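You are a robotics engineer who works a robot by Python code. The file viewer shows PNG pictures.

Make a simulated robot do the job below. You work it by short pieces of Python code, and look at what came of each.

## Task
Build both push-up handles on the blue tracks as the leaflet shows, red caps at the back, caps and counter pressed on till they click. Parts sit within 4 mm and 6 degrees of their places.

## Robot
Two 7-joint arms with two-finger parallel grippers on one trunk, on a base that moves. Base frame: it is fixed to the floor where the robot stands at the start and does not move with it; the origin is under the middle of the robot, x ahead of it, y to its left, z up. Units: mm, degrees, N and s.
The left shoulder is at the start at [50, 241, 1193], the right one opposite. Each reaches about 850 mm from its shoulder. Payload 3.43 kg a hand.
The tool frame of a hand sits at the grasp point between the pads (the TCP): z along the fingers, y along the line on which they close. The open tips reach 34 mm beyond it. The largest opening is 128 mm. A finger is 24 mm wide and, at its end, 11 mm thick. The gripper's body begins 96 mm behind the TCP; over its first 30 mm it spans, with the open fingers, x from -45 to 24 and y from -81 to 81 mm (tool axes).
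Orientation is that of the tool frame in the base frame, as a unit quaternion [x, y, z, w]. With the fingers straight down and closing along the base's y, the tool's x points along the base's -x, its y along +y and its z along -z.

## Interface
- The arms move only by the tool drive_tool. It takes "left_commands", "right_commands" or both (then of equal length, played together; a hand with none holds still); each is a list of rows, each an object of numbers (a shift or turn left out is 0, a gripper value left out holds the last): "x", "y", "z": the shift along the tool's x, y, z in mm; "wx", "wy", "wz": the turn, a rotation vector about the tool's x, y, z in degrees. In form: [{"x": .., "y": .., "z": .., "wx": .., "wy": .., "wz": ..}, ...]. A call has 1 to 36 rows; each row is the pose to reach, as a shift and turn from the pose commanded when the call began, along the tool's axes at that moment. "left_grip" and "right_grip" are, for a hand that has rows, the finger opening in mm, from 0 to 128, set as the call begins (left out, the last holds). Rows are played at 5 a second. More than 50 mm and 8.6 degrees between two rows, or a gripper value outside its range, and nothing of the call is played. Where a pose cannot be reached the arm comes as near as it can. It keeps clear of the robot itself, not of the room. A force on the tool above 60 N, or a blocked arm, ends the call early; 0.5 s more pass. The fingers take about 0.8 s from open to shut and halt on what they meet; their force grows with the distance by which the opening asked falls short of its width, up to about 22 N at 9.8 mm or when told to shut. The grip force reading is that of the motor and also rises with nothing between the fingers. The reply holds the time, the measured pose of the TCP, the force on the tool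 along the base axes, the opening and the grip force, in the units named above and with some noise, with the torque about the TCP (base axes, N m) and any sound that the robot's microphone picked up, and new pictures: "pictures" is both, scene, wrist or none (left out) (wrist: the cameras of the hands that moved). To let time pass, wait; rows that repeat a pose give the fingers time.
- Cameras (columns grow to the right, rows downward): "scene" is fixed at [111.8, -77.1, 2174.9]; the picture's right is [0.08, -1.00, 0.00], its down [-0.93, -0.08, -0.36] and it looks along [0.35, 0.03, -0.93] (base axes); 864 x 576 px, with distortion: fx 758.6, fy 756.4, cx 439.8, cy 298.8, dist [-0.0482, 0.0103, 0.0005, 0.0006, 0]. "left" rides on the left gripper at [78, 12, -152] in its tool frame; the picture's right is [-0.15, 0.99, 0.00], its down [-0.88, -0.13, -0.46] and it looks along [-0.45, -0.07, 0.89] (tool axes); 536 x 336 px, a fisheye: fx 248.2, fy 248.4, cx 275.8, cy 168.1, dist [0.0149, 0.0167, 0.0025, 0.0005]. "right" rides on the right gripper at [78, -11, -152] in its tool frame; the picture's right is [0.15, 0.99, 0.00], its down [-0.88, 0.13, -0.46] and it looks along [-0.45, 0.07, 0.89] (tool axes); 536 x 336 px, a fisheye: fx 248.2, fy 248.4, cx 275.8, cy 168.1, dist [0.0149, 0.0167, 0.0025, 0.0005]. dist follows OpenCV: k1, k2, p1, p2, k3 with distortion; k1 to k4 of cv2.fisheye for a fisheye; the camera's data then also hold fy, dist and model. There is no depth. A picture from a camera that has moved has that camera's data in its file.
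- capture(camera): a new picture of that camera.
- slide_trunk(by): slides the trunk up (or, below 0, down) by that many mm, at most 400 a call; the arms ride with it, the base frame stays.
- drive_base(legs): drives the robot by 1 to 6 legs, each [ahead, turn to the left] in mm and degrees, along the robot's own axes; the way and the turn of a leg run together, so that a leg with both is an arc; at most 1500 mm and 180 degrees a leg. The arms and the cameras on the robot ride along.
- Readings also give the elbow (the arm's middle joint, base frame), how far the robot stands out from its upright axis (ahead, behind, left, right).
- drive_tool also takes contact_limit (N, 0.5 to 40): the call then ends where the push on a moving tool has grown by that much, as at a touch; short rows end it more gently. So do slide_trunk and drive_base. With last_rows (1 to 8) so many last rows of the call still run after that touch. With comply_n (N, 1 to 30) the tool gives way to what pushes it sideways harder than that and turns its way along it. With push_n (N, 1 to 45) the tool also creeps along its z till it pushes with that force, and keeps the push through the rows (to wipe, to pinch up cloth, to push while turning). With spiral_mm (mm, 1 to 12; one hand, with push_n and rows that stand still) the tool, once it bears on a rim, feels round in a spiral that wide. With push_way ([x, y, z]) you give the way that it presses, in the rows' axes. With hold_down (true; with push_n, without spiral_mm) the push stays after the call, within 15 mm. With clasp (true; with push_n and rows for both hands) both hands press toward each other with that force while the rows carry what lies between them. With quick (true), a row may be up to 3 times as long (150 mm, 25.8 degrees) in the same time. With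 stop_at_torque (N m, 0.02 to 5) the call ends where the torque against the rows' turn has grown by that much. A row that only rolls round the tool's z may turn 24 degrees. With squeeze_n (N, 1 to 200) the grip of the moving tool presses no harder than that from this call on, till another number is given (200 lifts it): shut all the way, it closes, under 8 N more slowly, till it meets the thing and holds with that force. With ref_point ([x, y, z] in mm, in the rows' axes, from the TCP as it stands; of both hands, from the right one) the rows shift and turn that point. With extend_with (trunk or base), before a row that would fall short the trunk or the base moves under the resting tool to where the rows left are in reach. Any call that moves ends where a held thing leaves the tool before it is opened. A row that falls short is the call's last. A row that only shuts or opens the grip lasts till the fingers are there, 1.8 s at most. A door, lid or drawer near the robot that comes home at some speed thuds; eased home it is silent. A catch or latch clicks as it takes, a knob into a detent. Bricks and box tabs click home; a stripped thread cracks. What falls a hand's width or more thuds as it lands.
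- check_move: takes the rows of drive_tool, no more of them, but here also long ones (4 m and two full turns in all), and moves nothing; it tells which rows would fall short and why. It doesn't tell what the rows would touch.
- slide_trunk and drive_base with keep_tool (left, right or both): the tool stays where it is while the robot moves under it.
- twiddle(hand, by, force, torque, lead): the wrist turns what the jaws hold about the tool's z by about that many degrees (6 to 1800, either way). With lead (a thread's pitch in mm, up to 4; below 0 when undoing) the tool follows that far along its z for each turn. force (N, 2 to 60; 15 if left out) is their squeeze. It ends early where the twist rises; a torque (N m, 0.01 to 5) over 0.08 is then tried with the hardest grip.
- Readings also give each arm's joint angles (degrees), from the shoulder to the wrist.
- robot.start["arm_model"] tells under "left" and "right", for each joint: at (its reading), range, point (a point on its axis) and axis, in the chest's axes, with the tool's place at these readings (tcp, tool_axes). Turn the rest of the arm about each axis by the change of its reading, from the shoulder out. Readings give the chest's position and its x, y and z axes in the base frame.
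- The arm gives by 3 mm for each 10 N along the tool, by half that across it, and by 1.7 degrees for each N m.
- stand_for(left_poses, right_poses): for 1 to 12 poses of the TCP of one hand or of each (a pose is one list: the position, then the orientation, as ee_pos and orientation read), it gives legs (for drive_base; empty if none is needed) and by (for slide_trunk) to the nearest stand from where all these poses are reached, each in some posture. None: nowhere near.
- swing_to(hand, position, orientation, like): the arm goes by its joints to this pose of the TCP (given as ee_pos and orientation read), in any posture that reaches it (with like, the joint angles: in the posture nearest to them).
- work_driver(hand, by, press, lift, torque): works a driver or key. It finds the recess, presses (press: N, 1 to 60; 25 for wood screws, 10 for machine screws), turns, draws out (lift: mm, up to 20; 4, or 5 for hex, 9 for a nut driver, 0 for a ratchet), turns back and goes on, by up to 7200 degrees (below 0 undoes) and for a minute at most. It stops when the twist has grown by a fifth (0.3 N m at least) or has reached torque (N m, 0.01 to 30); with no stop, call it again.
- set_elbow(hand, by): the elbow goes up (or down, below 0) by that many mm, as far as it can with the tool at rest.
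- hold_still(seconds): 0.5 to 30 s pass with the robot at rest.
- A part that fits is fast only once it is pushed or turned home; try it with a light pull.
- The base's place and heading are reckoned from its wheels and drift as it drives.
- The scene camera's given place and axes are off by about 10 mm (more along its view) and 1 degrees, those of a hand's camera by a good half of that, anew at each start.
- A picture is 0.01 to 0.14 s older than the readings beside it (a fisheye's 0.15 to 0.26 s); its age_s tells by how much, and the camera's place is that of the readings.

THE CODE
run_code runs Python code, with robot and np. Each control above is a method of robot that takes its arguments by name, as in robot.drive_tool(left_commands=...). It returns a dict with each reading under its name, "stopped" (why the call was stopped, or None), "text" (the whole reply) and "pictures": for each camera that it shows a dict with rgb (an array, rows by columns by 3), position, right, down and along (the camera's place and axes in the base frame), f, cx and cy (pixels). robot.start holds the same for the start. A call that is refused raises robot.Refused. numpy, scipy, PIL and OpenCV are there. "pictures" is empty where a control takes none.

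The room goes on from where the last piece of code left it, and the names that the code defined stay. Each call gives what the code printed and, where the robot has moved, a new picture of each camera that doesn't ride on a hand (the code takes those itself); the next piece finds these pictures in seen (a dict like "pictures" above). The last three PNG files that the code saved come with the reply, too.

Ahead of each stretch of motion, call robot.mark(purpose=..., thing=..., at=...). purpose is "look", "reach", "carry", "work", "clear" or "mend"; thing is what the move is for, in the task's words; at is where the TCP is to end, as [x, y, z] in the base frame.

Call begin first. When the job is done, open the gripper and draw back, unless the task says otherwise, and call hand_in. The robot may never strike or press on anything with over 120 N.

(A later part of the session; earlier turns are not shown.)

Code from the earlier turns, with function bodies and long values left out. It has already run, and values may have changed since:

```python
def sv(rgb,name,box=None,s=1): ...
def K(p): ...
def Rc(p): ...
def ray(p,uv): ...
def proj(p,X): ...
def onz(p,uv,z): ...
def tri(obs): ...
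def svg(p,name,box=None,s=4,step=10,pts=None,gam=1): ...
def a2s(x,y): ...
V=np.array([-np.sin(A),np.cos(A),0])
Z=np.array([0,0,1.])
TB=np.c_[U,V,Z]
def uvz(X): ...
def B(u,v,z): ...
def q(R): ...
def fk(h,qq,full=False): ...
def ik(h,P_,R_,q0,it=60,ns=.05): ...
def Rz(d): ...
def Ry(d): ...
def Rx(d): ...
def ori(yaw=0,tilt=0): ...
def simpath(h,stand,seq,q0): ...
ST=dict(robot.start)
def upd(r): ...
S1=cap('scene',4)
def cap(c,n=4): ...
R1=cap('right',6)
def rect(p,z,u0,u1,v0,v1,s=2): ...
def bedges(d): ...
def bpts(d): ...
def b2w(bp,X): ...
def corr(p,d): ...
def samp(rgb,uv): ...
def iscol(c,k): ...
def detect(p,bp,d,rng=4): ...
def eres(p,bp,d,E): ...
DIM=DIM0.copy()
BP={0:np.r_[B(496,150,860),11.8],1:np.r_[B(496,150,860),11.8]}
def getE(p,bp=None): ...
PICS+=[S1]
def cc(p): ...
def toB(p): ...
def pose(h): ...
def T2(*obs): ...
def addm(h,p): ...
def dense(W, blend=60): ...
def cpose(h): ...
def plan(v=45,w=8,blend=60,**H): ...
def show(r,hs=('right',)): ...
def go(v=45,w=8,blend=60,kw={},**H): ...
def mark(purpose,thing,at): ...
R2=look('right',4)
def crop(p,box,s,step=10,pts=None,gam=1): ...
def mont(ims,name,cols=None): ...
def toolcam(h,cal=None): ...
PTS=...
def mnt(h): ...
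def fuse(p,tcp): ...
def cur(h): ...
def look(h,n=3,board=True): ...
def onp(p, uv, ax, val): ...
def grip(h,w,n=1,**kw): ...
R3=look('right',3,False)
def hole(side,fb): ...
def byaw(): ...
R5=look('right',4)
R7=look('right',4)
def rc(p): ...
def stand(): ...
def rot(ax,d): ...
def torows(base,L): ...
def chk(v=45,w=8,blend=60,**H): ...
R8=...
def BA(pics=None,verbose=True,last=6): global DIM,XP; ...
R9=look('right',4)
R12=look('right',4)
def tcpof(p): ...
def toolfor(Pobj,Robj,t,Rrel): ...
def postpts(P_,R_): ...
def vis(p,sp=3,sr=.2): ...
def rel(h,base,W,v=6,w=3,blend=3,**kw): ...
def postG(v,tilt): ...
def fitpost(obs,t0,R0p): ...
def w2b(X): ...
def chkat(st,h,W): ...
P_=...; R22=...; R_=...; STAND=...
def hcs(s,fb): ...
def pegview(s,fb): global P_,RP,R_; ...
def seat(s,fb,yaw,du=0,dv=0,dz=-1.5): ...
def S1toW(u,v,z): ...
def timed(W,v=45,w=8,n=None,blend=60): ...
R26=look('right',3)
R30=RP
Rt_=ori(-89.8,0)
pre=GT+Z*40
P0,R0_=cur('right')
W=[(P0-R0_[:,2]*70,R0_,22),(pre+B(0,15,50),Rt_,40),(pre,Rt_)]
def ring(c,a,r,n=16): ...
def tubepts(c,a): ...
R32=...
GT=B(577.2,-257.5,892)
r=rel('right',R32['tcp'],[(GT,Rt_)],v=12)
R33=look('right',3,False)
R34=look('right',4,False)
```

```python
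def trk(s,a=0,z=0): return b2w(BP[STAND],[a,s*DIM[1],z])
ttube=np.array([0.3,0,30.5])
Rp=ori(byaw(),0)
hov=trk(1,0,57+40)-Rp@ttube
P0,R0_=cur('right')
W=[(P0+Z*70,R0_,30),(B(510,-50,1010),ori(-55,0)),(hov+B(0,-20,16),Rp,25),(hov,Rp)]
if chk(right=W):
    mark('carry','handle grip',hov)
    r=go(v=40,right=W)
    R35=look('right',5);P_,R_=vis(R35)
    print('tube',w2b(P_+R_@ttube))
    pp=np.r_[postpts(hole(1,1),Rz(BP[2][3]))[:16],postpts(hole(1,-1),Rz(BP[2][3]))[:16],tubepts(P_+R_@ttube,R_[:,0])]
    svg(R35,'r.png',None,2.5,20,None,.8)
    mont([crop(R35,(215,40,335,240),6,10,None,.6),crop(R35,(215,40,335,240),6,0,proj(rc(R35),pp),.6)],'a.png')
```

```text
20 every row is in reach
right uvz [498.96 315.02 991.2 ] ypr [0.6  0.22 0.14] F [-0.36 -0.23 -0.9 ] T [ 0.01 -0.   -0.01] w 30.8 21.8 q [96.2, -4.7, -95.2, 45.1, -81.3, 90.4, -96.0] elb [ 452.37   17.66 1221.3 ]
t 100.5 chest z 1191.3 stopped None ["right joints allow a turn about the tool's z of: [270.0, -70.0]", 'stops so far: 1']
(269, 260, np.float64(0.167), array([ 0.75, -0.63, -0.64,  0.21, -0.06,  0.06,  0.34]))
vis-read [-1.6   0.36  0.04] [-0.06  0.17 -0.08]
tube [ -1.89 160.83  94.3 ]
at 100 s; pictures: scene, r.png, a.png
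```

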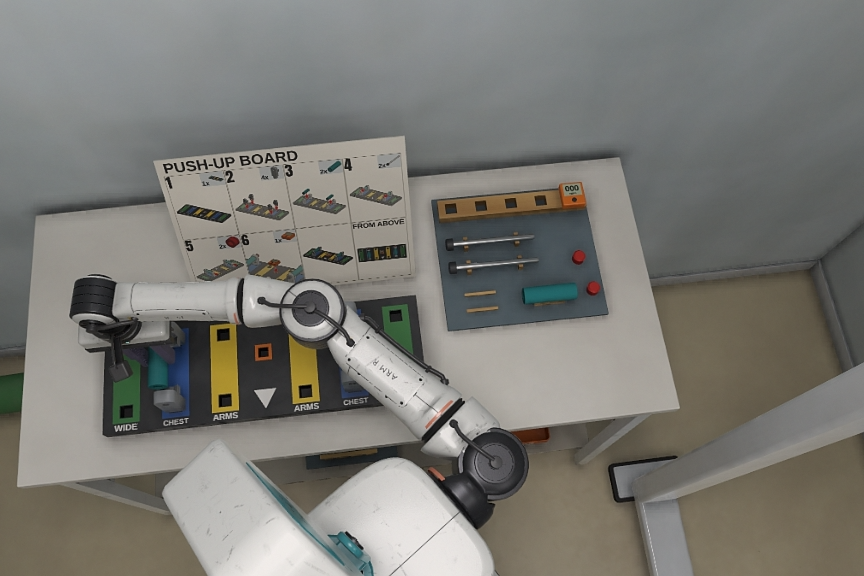

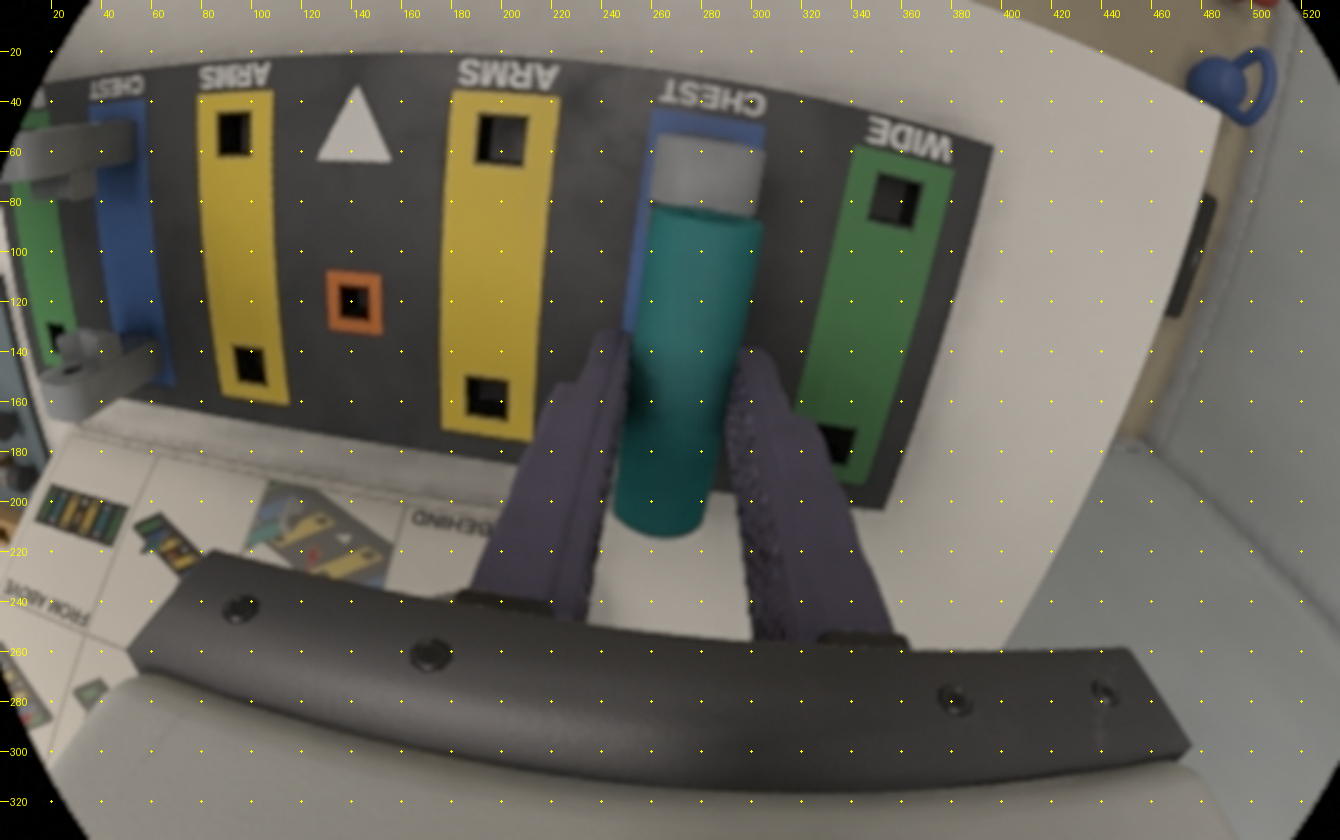

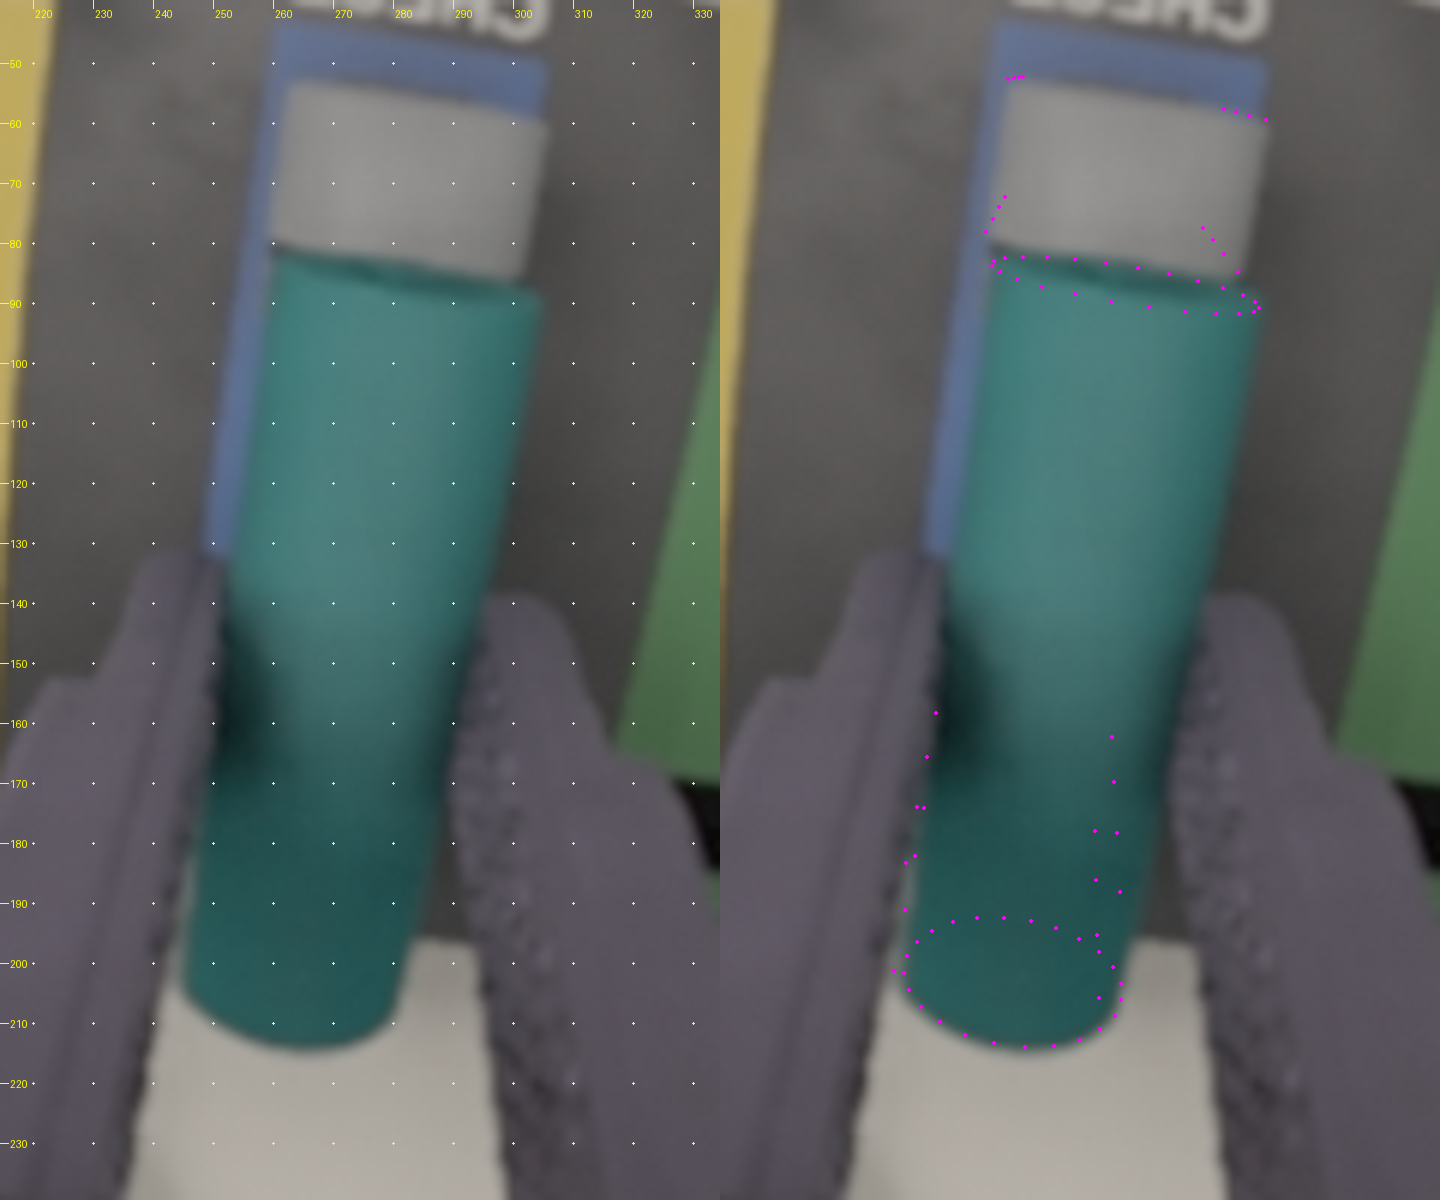

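```python
def onb(p,uv,ax,val):
    c=toB(p);d=ray(c,uv);o=c['position'];return o+d*((val-o[ax])/d[:,ax])[:,None]
def ont(h,uv,ax,val):
    c=toolcam(h);d=ray(c,uv);o=c['position'];return o+d*((val-o[ax])/d[:,ax])[:,None]
print('front post',onb(R35,[(281,82.7),(284,55)],2,74),onb(R35,[(260,80),(301,86.5)],2,62))
print('tube',ont('right',[(281.5,88.2),(264,214.3)],2,14.5),onb(R35,[(281.5,88.2),(264,214.3)],2,110.3))
print('R33',onp(R33,[(284,88.2),(264.5,214.5)],2,879),'R32',onp(R32,[(279,81.5),(263,190)],2,879))
def prof(p,a,b,ch=None):
    t=np.linspace(0,1,41);uv=np.outer(1-t,a)+np.outer(t,b);c=np.mean([samp(p['rgb'],uv+[d,d*.14]) for d in(-3,-1,1,3)],0)
    for i in range(0,41,2): print(uv[i].round(1),c[i].round(0),end=' | ')
    print()
prof(R35,(282,78),(281,93));prof(R35,(264,209),(264,219))
S35=cap('scene',6);S35['stand']=0
mont([crop(S35,(135,310,205,420),8,10,None,.7),crop(S35,(320,290,390,400),8,10,proj(toB(S35),w2b(np.r_[postpts(hole(-1,1),Rz(BP[2][3]))[:16],postpts(hole(-1,-1),Rz(BP[2][3]))[:16]])),.7),crop(S35,(515,270,585,320),8,10,proj(toB(S35),w2b(tubepts(B(578.4,-388,863),V))),.7)],'a.png')
```

```text
front post [[-52.12 160.51  74.  ]
 [-74.29 159.28  74.  ]] [[-50.35 143.37  62.  ]
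 [-50.26 178.25  62.  ]]
tube [[ 51.52  -1.13  14.5 ]
 [-50.05   1.09  14.5 ]] [[-52.94 159.67 110.3 ]
 [ 48.29 161.95 110.3 ]]
R33 [[ 578.03 -206.12  879.  ]
 [ 579.77 -307.95  879.  ]] R32 [[ 576.7  -207.34  879.  ]
 [ 577.32 -308.56  879.  ]]
[282.  78.] [93. 91. 90.] | [282.   78.8] [92. 90. 89.] | [281.9  79.5] [90. 88. 87.] | [281.8  80.2] [89. 88. 87.] | [281.8  81. ] [87. 87. 86.] | [281.8  81.8] [79. 82. 81.] | [281.7  82.5] [64. 73. 72.] | [281.6  83.2] [46. 62. 61.] | [281.6  84. ] [32. 55. 54.] | [281.6  84.8] [24. 53. 52.] | [281.5  85.5] [20. 51. 50.] | [281.4  86.2] [17. 50. 49.] | [281.4  87. ] [17. 52. 50.] | [281.4  87.8] [21. 59. 57.] | [281.3  88.5] [26. 68. 66.] | [281.2  89.2] [29. 74. 73.] | [281.2  90. ] [32. 78. 76.] | [281.2  90.8] [33. 80. 78.] | [281.1  91.5] [33. 80. 78.] | [281.   92.2] [34. 80. 78.] | [281.  93.] [34. 80. 79.] | 
[264. 209.] [13. 44. 43.] | [264.  209.5] [13. 44. 44.] | [264. 210.] [13. 44. 44.] | [264.  210.5] [13. 44. 44.] | [264. 211.] [14. 44. 43.] | [264.  211.5] [14. 44. 43.] | [264. 212.] [14. 43. 42.] | [264.  212.5] [15. 42. 41.] | [264. 213.] [19. 43. 41.] | [264.  213.5] [27. 47. 44.] | [264. 214.] [41. 56. 52.] | [264.  214.5] [59. 70. 65.] | [264. 215.] [79. 85. 80.] | [264.  215.5] [97. 99. 93.] | [264. 216.] [112. 111. 103.] | [264.  216.5] [122. 118. 110.] | [264. 217.] [127. 122. 114.] | [264.  217.5] [130. 124. 115.] | [264. 218.] [131. 125. 115.] | [264.  218.5] [131. 125. 115.] | [264. 219.] [131. 124. 115.] |
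at 100 s; pictures: a.png
```

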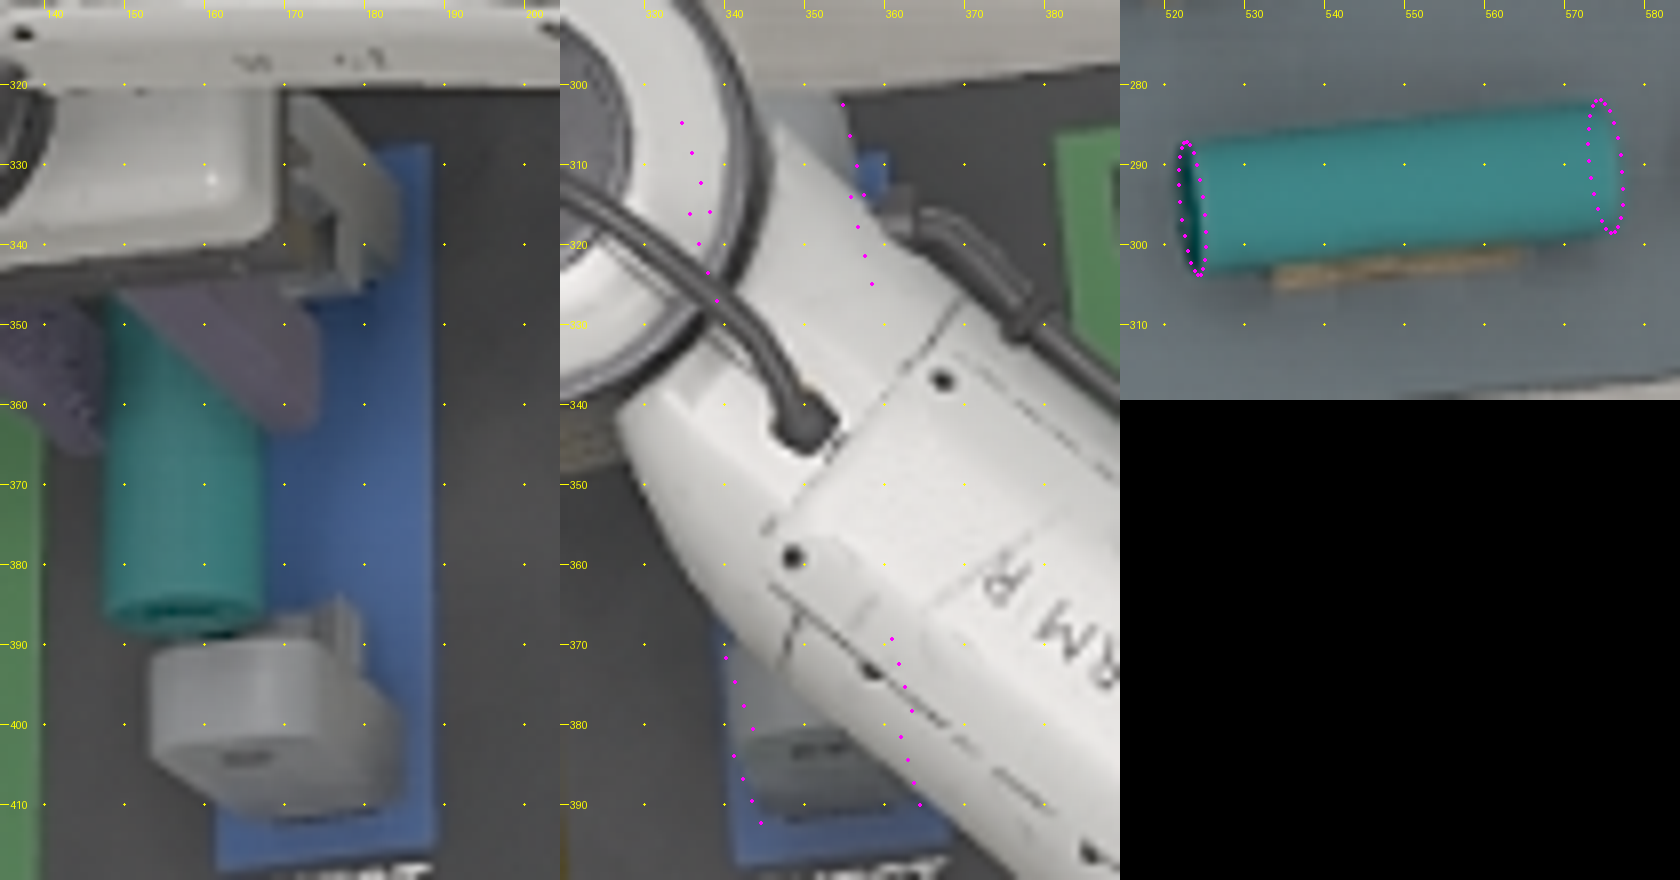

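```python
def tubepose(s,a,z,tilt,tn):
    R=ori(byaw(),tilt);return trk(s,a,z)-R@tn,R
def laytube(s,tn,base):
    W=[tubepose(s,-47.5,77,4,tn),tubepose(s,-47.8,67,7,tn),tubepose(s,-51.3,66,7,tn),tubepose(s,-51.8,65,0,tn),tubepose(s,-50.8,38,0,tn)]
    mark('carry','handle grip',W[-1][0])
    return rel('right',base,W,v=5,w=2.5,blend=2,contact_limit=4)
tn=np.array([51.5,0,46.5])
r=laytube(1,tn,(P_,R_))
R36=look('right',4);P_,R_=vis(R36);print('near end bottom',w2b(P_+R_@tn))
svg(R36,'a.png',(215,30,335,260),5,10,None,.6)
```

```text
right uvz [501.08 312.94 953.1 ] ypr [ 0.6  -0.33 -0.15] F [0.26 0.25 0.8 ] T [0.02 0.05 0.02] w 30.8 22.3 q [92.7, -4.1, -97.0, 46.0, -83.3, 86.8, -95.7] elb [ 452.43   15.   1203.3 ]
t 103.5 chest z 1191.3 stopped None ["right joints allow a turn about the tool's z of: [270.0, -70.0]", 'stops so far: 1']
(250, 244, np.float64(0.169), array([-0.02,  1.83, -1.04,  0.3 ,  0.04,  0.16,  0.33]))
vis-read [0.25 0.16 1.36] [ 0.06  0.28 -0.13]
near end bottom [-48.27 158.83  41.66]
at 104 s; pictures: scene, a.png
```

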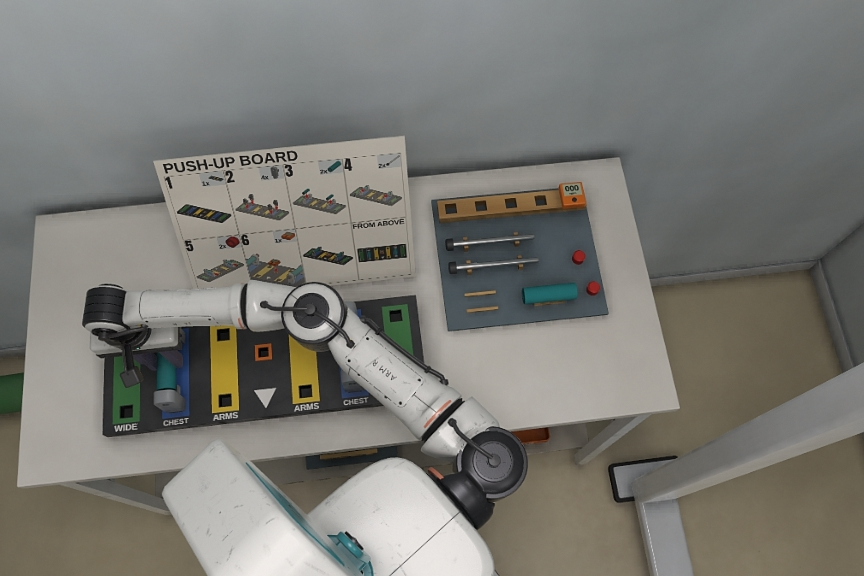

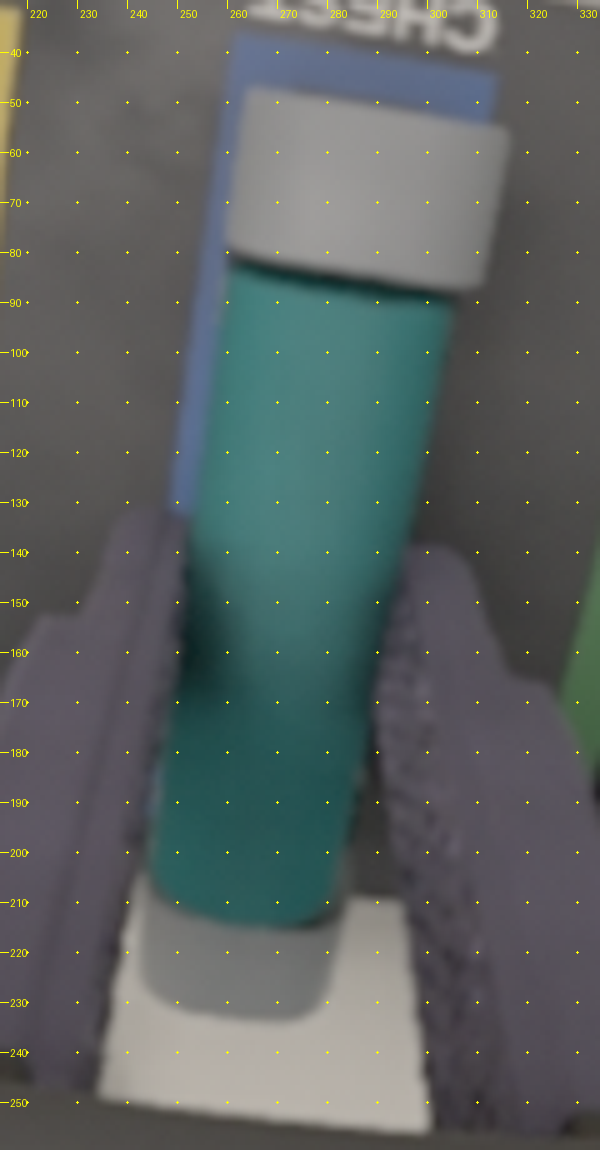

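```python
R35['sig']=2;R36['sig']=3
mark('clear','handle grip',P_+Z*60)
grip('right',48)
R37=look('right',4);vis(R37)
GT=B(578.4,-388,891.5);pre=GT+Z*36
P0,R0_=cur('right')
W=[(P0+Z*60,R0_,22),(B(520,-80,1010),ori(-50,0)),(pre+B(0,15,45),Rt_,40),(pre,Rt_)]
if chk(right=W):
    mark('reach','handle grip',pre)
    r=go(right=W)
    R38=look('right',3,False)
    svg(R38,'r.png',None,3,20,proj(cc(R38),tubepts(B(578.4,-388,863),V)),.7)
    svg(R37,'a.png',(215,30,335,260),5,10,proj(rc(R37),tubepts(trk(1,0,57),Rz(BP[2][3])[:,0])),.6)
```

```text
right uvz [501.28 312.9  953.1 ] ypr [ 0.6  -0.33 -0.15] F [ 1.1   0.38 -0.2 ] T [-0.01  0.01  0.03] w 47.3 0.0 q [92.7, -4.1, -97.0, 46.0, -83.3, 86.8, -95.7] elb [ 452.43   15.   1203.3 ]
t 104.3 chest z 1191.3 stopped None ["right joints allow a turn about the tool's z of: [270.0, -70.0]", 'stops so far: 1']
(239, 234, np.float64(0.165), array([-0.45,  0.51,  1.54,  0.25,  0.09,  0.14,  0.33]))
vis-read [ 0.5  -0.09 -1.46] [ 0.1   0.24 -0.1 ]
23 every row is in reach
right uvz [ 575.75 -388.35  923.4 ] ypr [-89.71   0.23   0.11] F [-0.7   0.56  0.8 ] T [-0.02 -0.02 -0.01] w 47.3 0.1 q [106.1, 116.8, -104.7, 105.5, -96.8, 91.6, -65.7] elb [ 290.82 -494.52 1152.2 ]
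t 109.1 chest z 1192.3 stopped None ["right joints allow a turn about the tool's z of: [240.0, -100.0]", 'stops so far: 1']
at 109 s; pictures: scene, r.png, a.png
```

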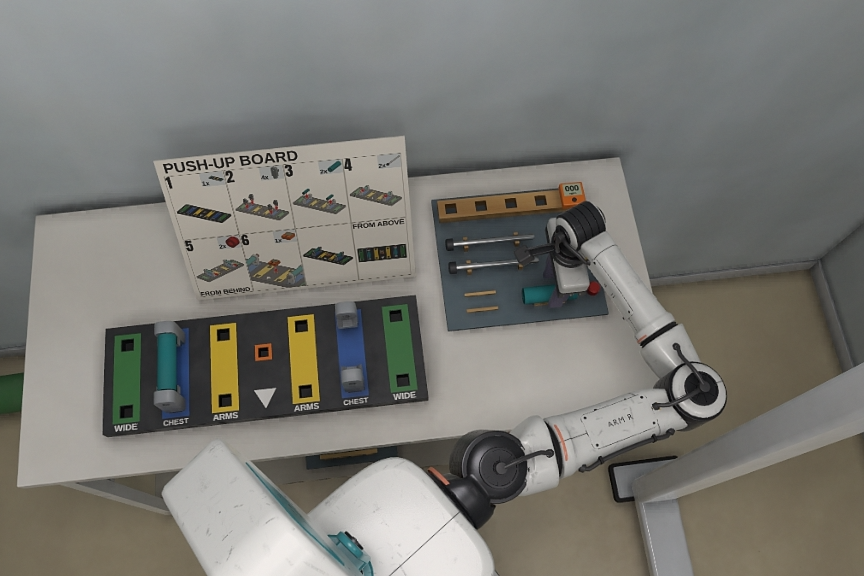

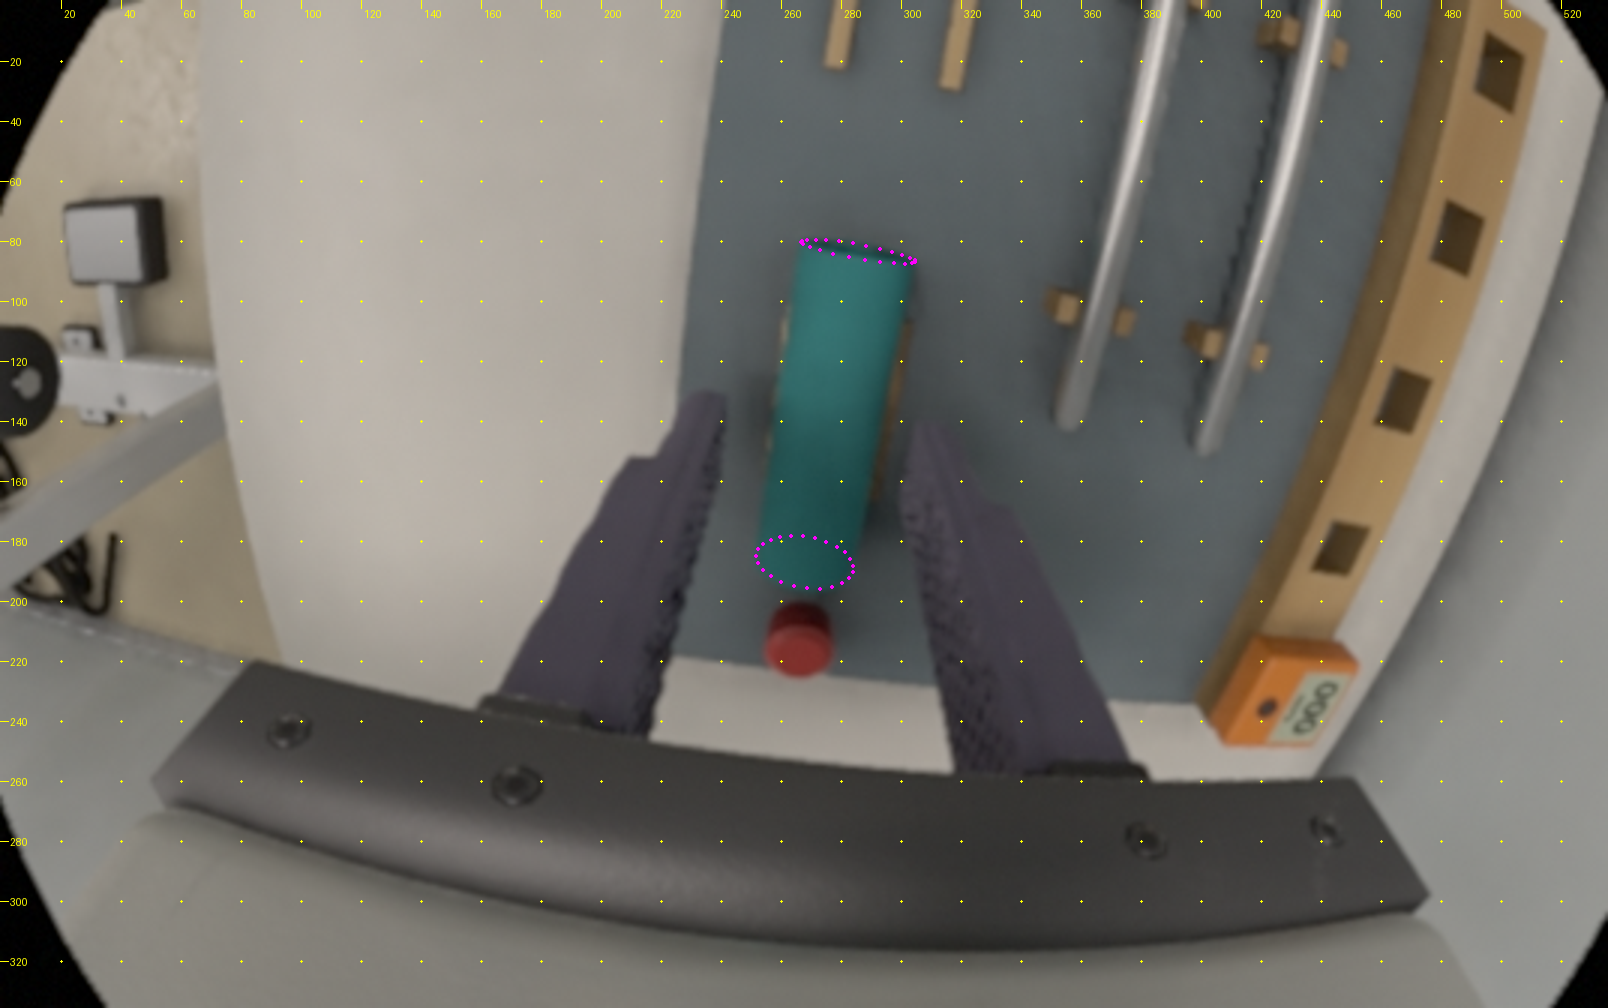

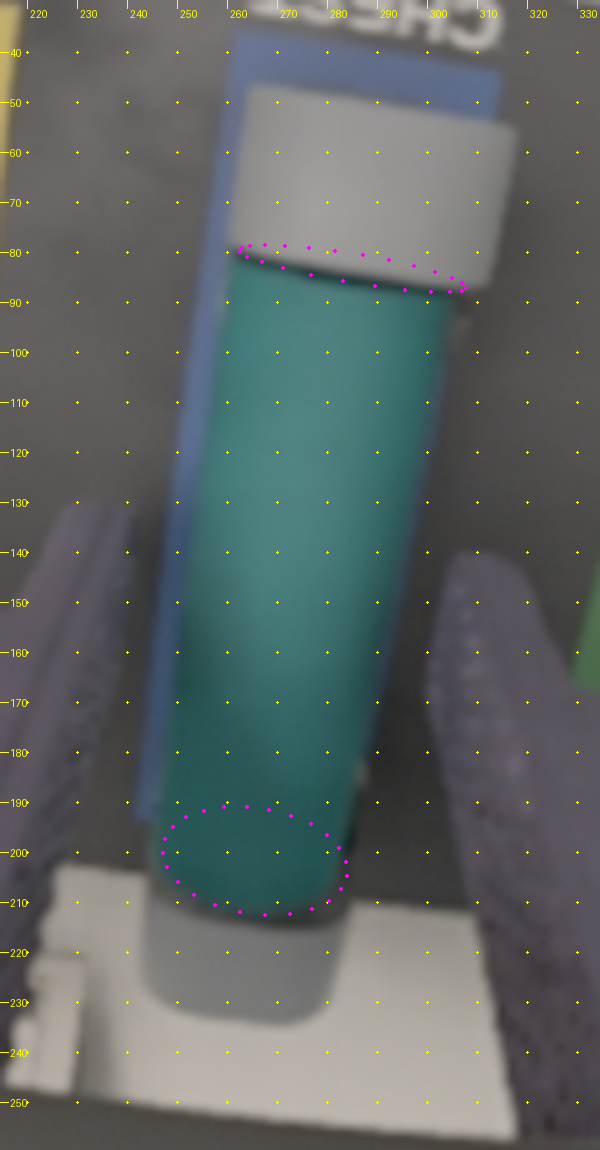

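```python
PTS['btn'].append((R38,(422,235.3)));PTS['cr1'].append((R38,(403.3,113.7)));PTS['cr2'].append((R38,(419.3,118)));R38['sig']=2
GT=B(578.0,-388.3,893)
mark('reach','handle grip',GT)
r=rel('right',R38['tcp'],[(GT,Rt_)],v=12)
if not r['stopped'] and np.linalg.norm(ST['right_contact_force'])<5:
    grip('right',0)
    R39=look('right',4,False)
    hov=trk(-1,0,57+40)-Rp@ttube
    P0,R0_=cur('right')
    W=[(P0+Z*70,R0_,30),(B(520,-170,1005),ori(-50,0)),(hov+B(0,-15,14),Rp,25),(hov,Rp)]
    if 29<ST['right_width']<33 and chk(right=W):
        mark('carry','handle grip',hov)
        r=go(v=40,right=W)
        R40=look('right',5);P_,R_=vis(R40);R40['sig']=2
        print('tube',w2b(P_+R_@ttube))
        pp=np.r_[postpts(hole(-1,1),Rz(BP[2][3]))[:16],postpts(hole(-1,-1),Rz(BP[2][3]))[:16],tubepts(P_+R_@ttube,R_[:,0])]
        mont([crop(R39,(215,40,335,240),4.5,10,None,.6),crop(R40,(215,40,335,240),4.5,10,None,.6),crop(R40,(215,40,335,240),4.5,0,proj(rc(R40),pp),.6)],'a.png')
```

```text
right uvz [ 579.05 -388.22  895.5 ] ypr [-90.19   0.16   0.02] F [-0.34 -0.64  0.1 ] T [-0.01  0.01  0.02] w 47.3 0.1 q [104.7, 115.9, -109.2, 103.8, -97.4, 85.8, -65.5] elb [ 299.25 -494.75 1154.7 ]
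t 110.6 chest z 1192.3 stopped None ["right joints allow a turn about the tool's z of: [240.0, -100.0]", 'stops so far: 1']
right uvz [ 578.87 -388.08  895.4 ] ypr [-90.19  -0.23  -0.11] F [-0.57  0.22  0.  ] T [-0.01 -0.03  0.05] w 30.7 22.1 q [104.6, 115.8, -109.2, 104.1, -97.7, 85.8, -65.2] elb [ 295.65 -493.9  1156.6 ]
t 111.8 chest z 1192.3 stopped None ["right joints allow a turn about the tool's z of: [240.0, -100.0]", 'stops so far: 1']
18 every row is in reach
right uvz [498.92  -6.46 993.9 ] ypr [ 0.72 -0.01  0.11] F [-0.03  0.82 -0.4 ] T [ 0.01  0.02 -0.03] w 30.7 21.6 q [103.6, 59.6, -98.2, 121.2, -82.3, 89.4, -84.4] elb [ 511.02 -306.99 1231.2 ]
t 115.9 chest z 1192.5 stopped None ["right joints allow a turn about the tool's z of: [260.0, -80.0]", 'stops so far: 1']
(239, 233, np.float64(0.152), array([ 0.04,  0.21, -1.17,  0.13, -0.17,  0.06,  0.37]))
vis-read [-0.64 -0.58  0.94] [-0.13  0.1  -0.1 ]
tube [  -2.46 -161.3    98.03]
at 116 s; pictures: scene, a.png
```

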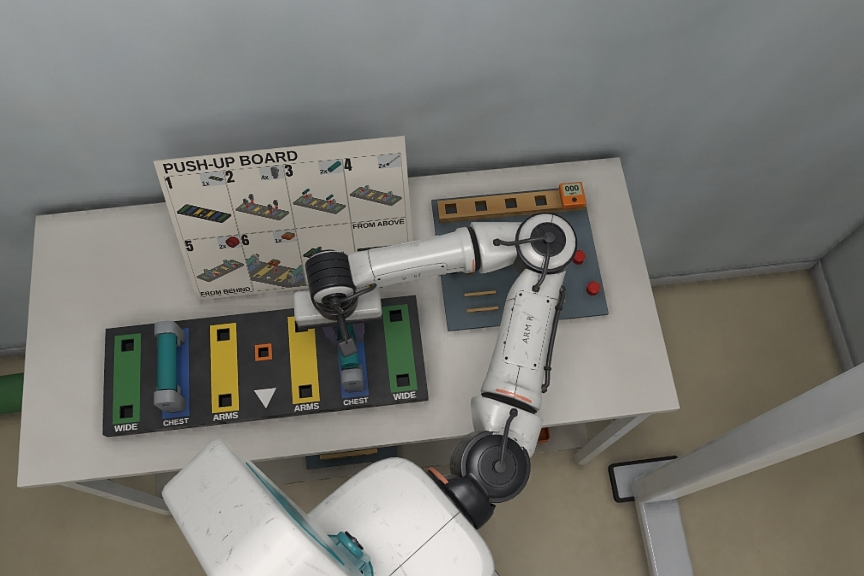

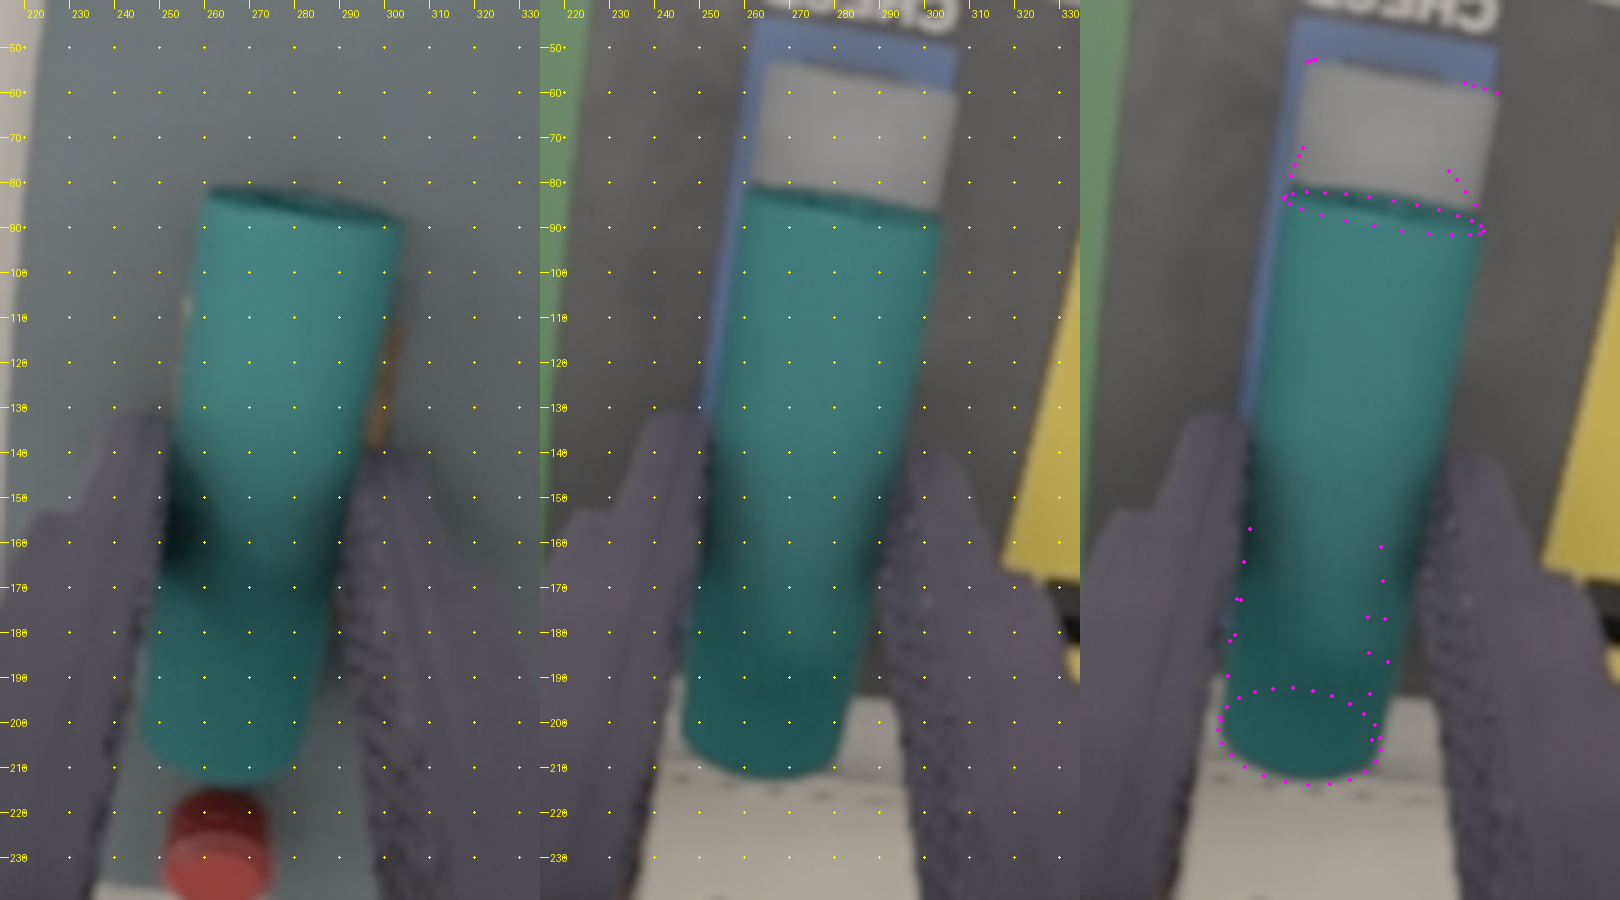

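```python
tn=np.array([51.8,0,47.7])
r=laytube(-1,tn,((P_+hov)/2,R_))
R41=look('right',4);P_,R_=vis(R41);R41['sig']=3;print('near end bottom',w2b(P_+R_@tn))
svg(R41,'a.png',(215,30,335,260),5,10,None,.6)
```

```text
right uvz [501.31  -4.82 951.  ] ypr [ 0.37 -0.23 -0.02] F [ 0.61  0.49 -0.4 ] T [0.02 0.01 0.01] w 30.7 21.5 q [98.3, 59.2, -100.5, 121.3, -88.3, 85.1, -83.7] elb [ 514.38 -304.63 1211.6 ]
t 119.2 chest z 1192.5 stopped None ["right joints allow a turn about the tool's z of: [250.0, -80.0]", 'stops so far: 1']
(246, 237, np.float64(0.165), array([ 0.18,  0.59,  0.23,  0.12, -0.1 ,  0.06,  0.37]))
vis-read [ 0.3  -0.06 -0.1 ] [-0.08  0.11 -0.07]
near end bottom [ -51.13 -159.54   37.66]
at 119 s; pictures: scene, a.png
```

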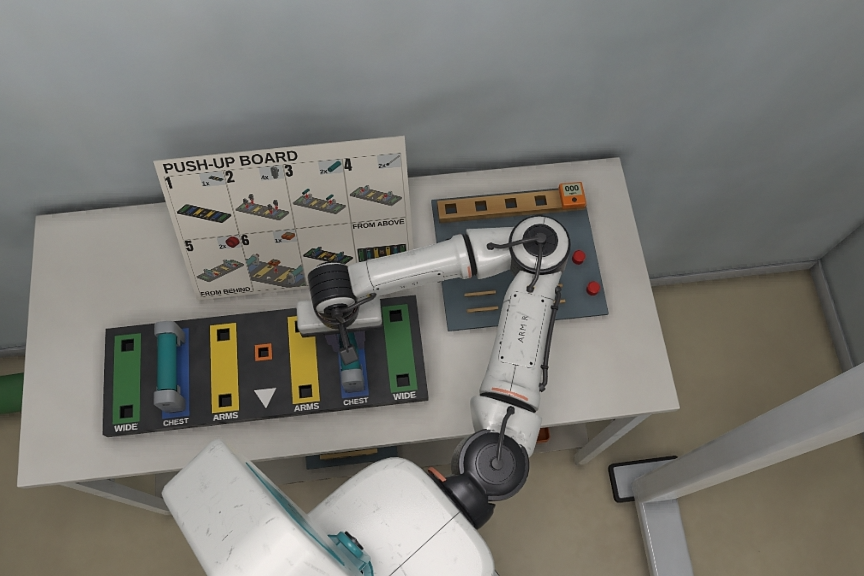

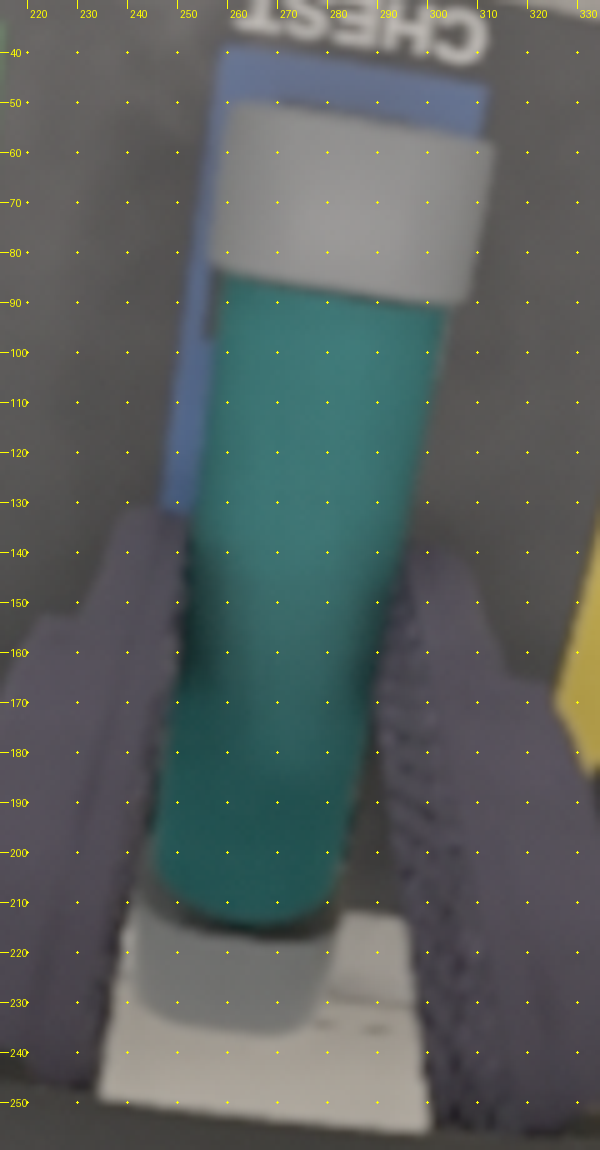

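```python
mark('clear','handle grip',P_+Z*60)
grip('right',42)
R42=look('right',4);vis(R42)
PTS['tipB']=[(R38,(354.8,141.7)),(R7,(141,109.7)),(R5,(84,96))];PTS['tipA']=[(R38,(401,150.3)),(R7,(144.5,145.5)),(R3,(99.5,23.5)),(R2,(147,32.5))]
PTS['cap2']=[(R38,(265.7,216.6)),(R7,(76.6,54.8)),(S1,a2s(1217,888))];PTS['cap1']=[(R7,(91.6,105.3)),(S1,a2s(1115,670)),(R1,(78,105.6))]
BA(verbose=2,last=8)
print('heads',onp(R32,[(344.5,96),(370.5,99),(355.5,106.5),(358.5,90),(390.5,108),(416,111),(401.5,117)],2,861))
print(onp(R12,[(221,108),(254,112),(153.5,102),(186.5,103),(229,100),(247,102)],2,861))
def pinori(yaw,tilt,lean): return TB@Rz(byaw())@Rx(lean)@TB.T@ori(yaw,tilt)   # lean>0: wrist to the right
for s in (-1,1):
  for yaw,tilt,lean in ([(0,0,0),(0,-10,-20),(0,-10,0),(-179,0,0),(-179,0,-20),(-179,10,-20),(-179,25,-10)] if s<0 else [(0,0,0),(0,0,15),(-179,0,15)]):
    R=pinori(yaw,tilt,lean);f=lambda a:trk(s,a-14,57)-R[:,2]*25
    print(s,yaw,tilt,lean,end=' ')
    chk(right=[(B(480,0,1020),ori(yaw/2,0)),(f(-73.5),R,1),(f(-73.5-164-5),R)])
```

```text
right uvz [501.31  -4.82 950.8 ] ypr [ 0.37 -0.23 -0.02] F [0.2  0.47 0.5 ] T [0.05 0.02 0.01] w 41.9 0.1 q [98.3, 59.2, -100.5, 121.3, -88.3, 85.1, -83.7] elb [ 516.15 -303.97 1212.6 ]
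t 120.0 chest z 1192.5 stopped None ["right joints allow a turn about the tool's z of: [250.0, -80.0]", 'stops so far: 1']
(240, 232, np.float64(0.179), array([ 0.03,  0.42,  0.38,  0.08, -0.06,  0.07,  0.37]))
vis-read [ 0.32 -0.09 -0.24] [-0.03  0.07 -0.08]
cost 564.3 fing [-0.2   0.13  1.01 -0.66]
left [-1.89  8.16  1.61  0.32  0.69  0.06] [0.21 0.31 0.35 0.05 0.03 0.03]
right [ 1.46  0.05  4.89 -0.1   0.54 -0.17] [0.14 0.17 0.26 0.03 0.03 0.03]
dim [ 72.01 160.05 248.17  23.93  83.    62.47  11.39  19.97   9.03  14.99]
bp [499.31 154.85 866.08  12.27] 0.24125695523831142 [0.19 0.17 0.03]
right 0 [ 0.48  0.48  0.38 -0.05  0.07  0.03 -0.  ]
right 260 [ 0.8  -0.84 -0.9   0.18 -0.05  0.03  0.34]
right 244 [ 0.12  1.35 -1.31  0.21  0.03  0.13  0.34]
right 234 [-0.24 -0.29  1.13  0.08  0.07  0.1   0.35]
right 0 [ 0.14  0.09  0.05  0.    0.02  0.01 -0.  ]
right 233 [-0.09  0.   -1.26  0.09 -0.13  0.01  0.37]
right 237 [ 0.2   0.42  0.05  0.08 -0.08  0.01  0.38]
right 232 [ 0.03  0.11  0.16  0.01 -0.04  0.02  0.38]
btn [ 761.11 -464.6   886.44] [0.84 0.9  1.01] [0.1, 0.2, 0.3, 0.3, 0.1, 0.4, 0.1, 0.1, 0.2]
cr1 [ 690.87 -342.43  864.18] [0.6  0.62 1.3 ] [0.0, 0.3, 0.3, 0.4, 0.1]
cr2 [ 709.8  -342.28  864.09] [0.54 0.43 0.98] [0.7, 0.1, 0.1, 0.2, 0.4, 0.1, 0.1]
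cr3 [ 690.27 -242.32  864.54] [0.29 0.28 0.48] [0.2, 0.2, 0.2, 0.2, 0.1, 0.2, 0.5, 0.3, 0.2, 0.6]
cr4 [ 709.49 -242.31  864.36] [0.33 0.28 0.5 ] [0.1, 0.2, 0.4, 0.1, 0.4, 0.3, 0.5, 0.1, 0.2, 0.4]
trayBL [ 809.35 -187.52  846.99] [1.31 0.38 1.5 ] [0.4, 0.3, 0.3, 0.5, 0.3, 0.3, 0.0]
trayFL [ 530.52 -187.65  847.09] [0.27 0.31 0.56] [0.4, 0.6, 0.3, 0.1, 0.2, 0.5, 0.0]
tabBR [ 875.91 -592.43  838.41] [1.65 1.73 1.73] [0.7, 0.3, 0.8, 0.3, 0.4]
h1 [ 763.92 -222.11  924.79] [1.02 0.38 1.23] [0.2, 0.3, 0.2, 0.1]
h2 [ 764.37 -282.08  924.57] [0.53 0.33 0.52] [0.3, 0.4, 0.1, 0.2, 0.3]
h3 [ 764.05 -341.9   924.82] [0.8  0.53 0.89] [0.2, 0.3, 0.4, 0.1, 0.0]
trayFR [ 531.02 -496.26  848.14] [0.59 1.37 1.81] [0.2, 0.4, 0.4]
cr5 [ 659.49 -242.44  864.6 ] [0.26 0.31 0.49] [0.4, 0.3, 0.1, 0.3, 0.2, 0.3, 0.1]
sadl [ 597.4  -203.76  883.04] [0.36 0.56 0.75] [0.1, 0.1]
t1L [ 577.89 -207.64  864.23] [0.85 0.9  1.23] [0.2, 0.4, 0.2]
t2L [ 577.85 -337.47  864.76] [0.41 0.76 0.8 ] [0.2, 0.4, 0.5, 0.1, 0.4]
tipB [ 649.58 -377.73  866.06] [0.86 0.98 1.71] [0.1, 0.2, 0.0]
tipA [ 699.7  -377.44  867.21] [0.69 0.83 1.35] [0.4, 0.6, 0.4, 0.3]
cap2 [ 581.57 -473.79  864.69] [0.57 1.41 1.89] [0.1, 0.3, 0.3]
cap1 [ 649.37 -458.01  864.22] [1.12 1.6  2.3 ] [0.1, 0.1, 0.1]
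heads [[ 638.52 -212.59  861.  ]
 [ 664.02 -210.13  861.  ]
 [ 651.26 -220.07  861.  ]
 [ 650.3  -204.46  861.  ]
 [ 686.97 -214.05  861.  ]
 [ 716.44 -210.55  861.  ]
 [ 701.87 -220.1   861.  ]]
[[ 661.69 -209.11  861.  ]
 [ 637.69 -209.29  861.  ]
 [ 715.1  -208.39  861.  ]
 [ 687.76 -210.28  861.  ]
 [ 655.93 -217.11  861.  ]
 [ 643.26 -217.33  861.  ]]
-1 0 0 0 12 right hand would fall short: row 6, 7, 8, 9, 10, 11, 12 (row 6: joint 4 at its end (1 is at the shoulder); short by 9.0 mm and 0.0 degrees; no clear posture reaches the last pose from here; it does with the base -100.0 mm ahead and 0.0 to the left; it does with the tool turned by [-6.0, 29.0, 0.0] degrees about the base axes; with extend_with the robot looks for a place from which the rows are in reach)
-1 0 -10 -20 13 every row is in reach
-1 0 -10 0 12 right hand would fall short: row 7, 8, 9, 10, 11, 12 (row 7: joint 4 at its end (1 is at the shoulder); short by 9.0 mm and 0.0 degrees; no clear posture reaches the last pose from here; it does with the base -100.0 mm ahead and 0.0 to the left; it does with the tool turned by [-12.0, 8.0, 2.0] degrees about the base axes; with extend_with the robot looks for a place from which the rows are in reach)
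-1 -179 0 0 31 right hand would fall short: row 25, 26, 27, 28, 29, 30, 31 (row 25: joint 4 at its end (1 is at the shoulder); short by 8.0 mm and 0.0 degrees; no clear posture reaches the last pose from here; it does with the base -100.0 mm ahead and 0.0 to the left; it does with the tool turned by [-13.0, 8.0, 0.0] degrees about the base axes; with extend_with the robot looks for a place from which the rows are in reach)
-1 -179 0 -20 31 every row is in reach
-1 -179 10 -20 32 every row is in reach
-1 -179 25 -10 32 every row is in reach
1 0 0 0 17 every row is in reach
1 0 0 15 17 every row is in reach
1 -179 0 15 31 every row is in reach
at 120 s; pictures: scene
```

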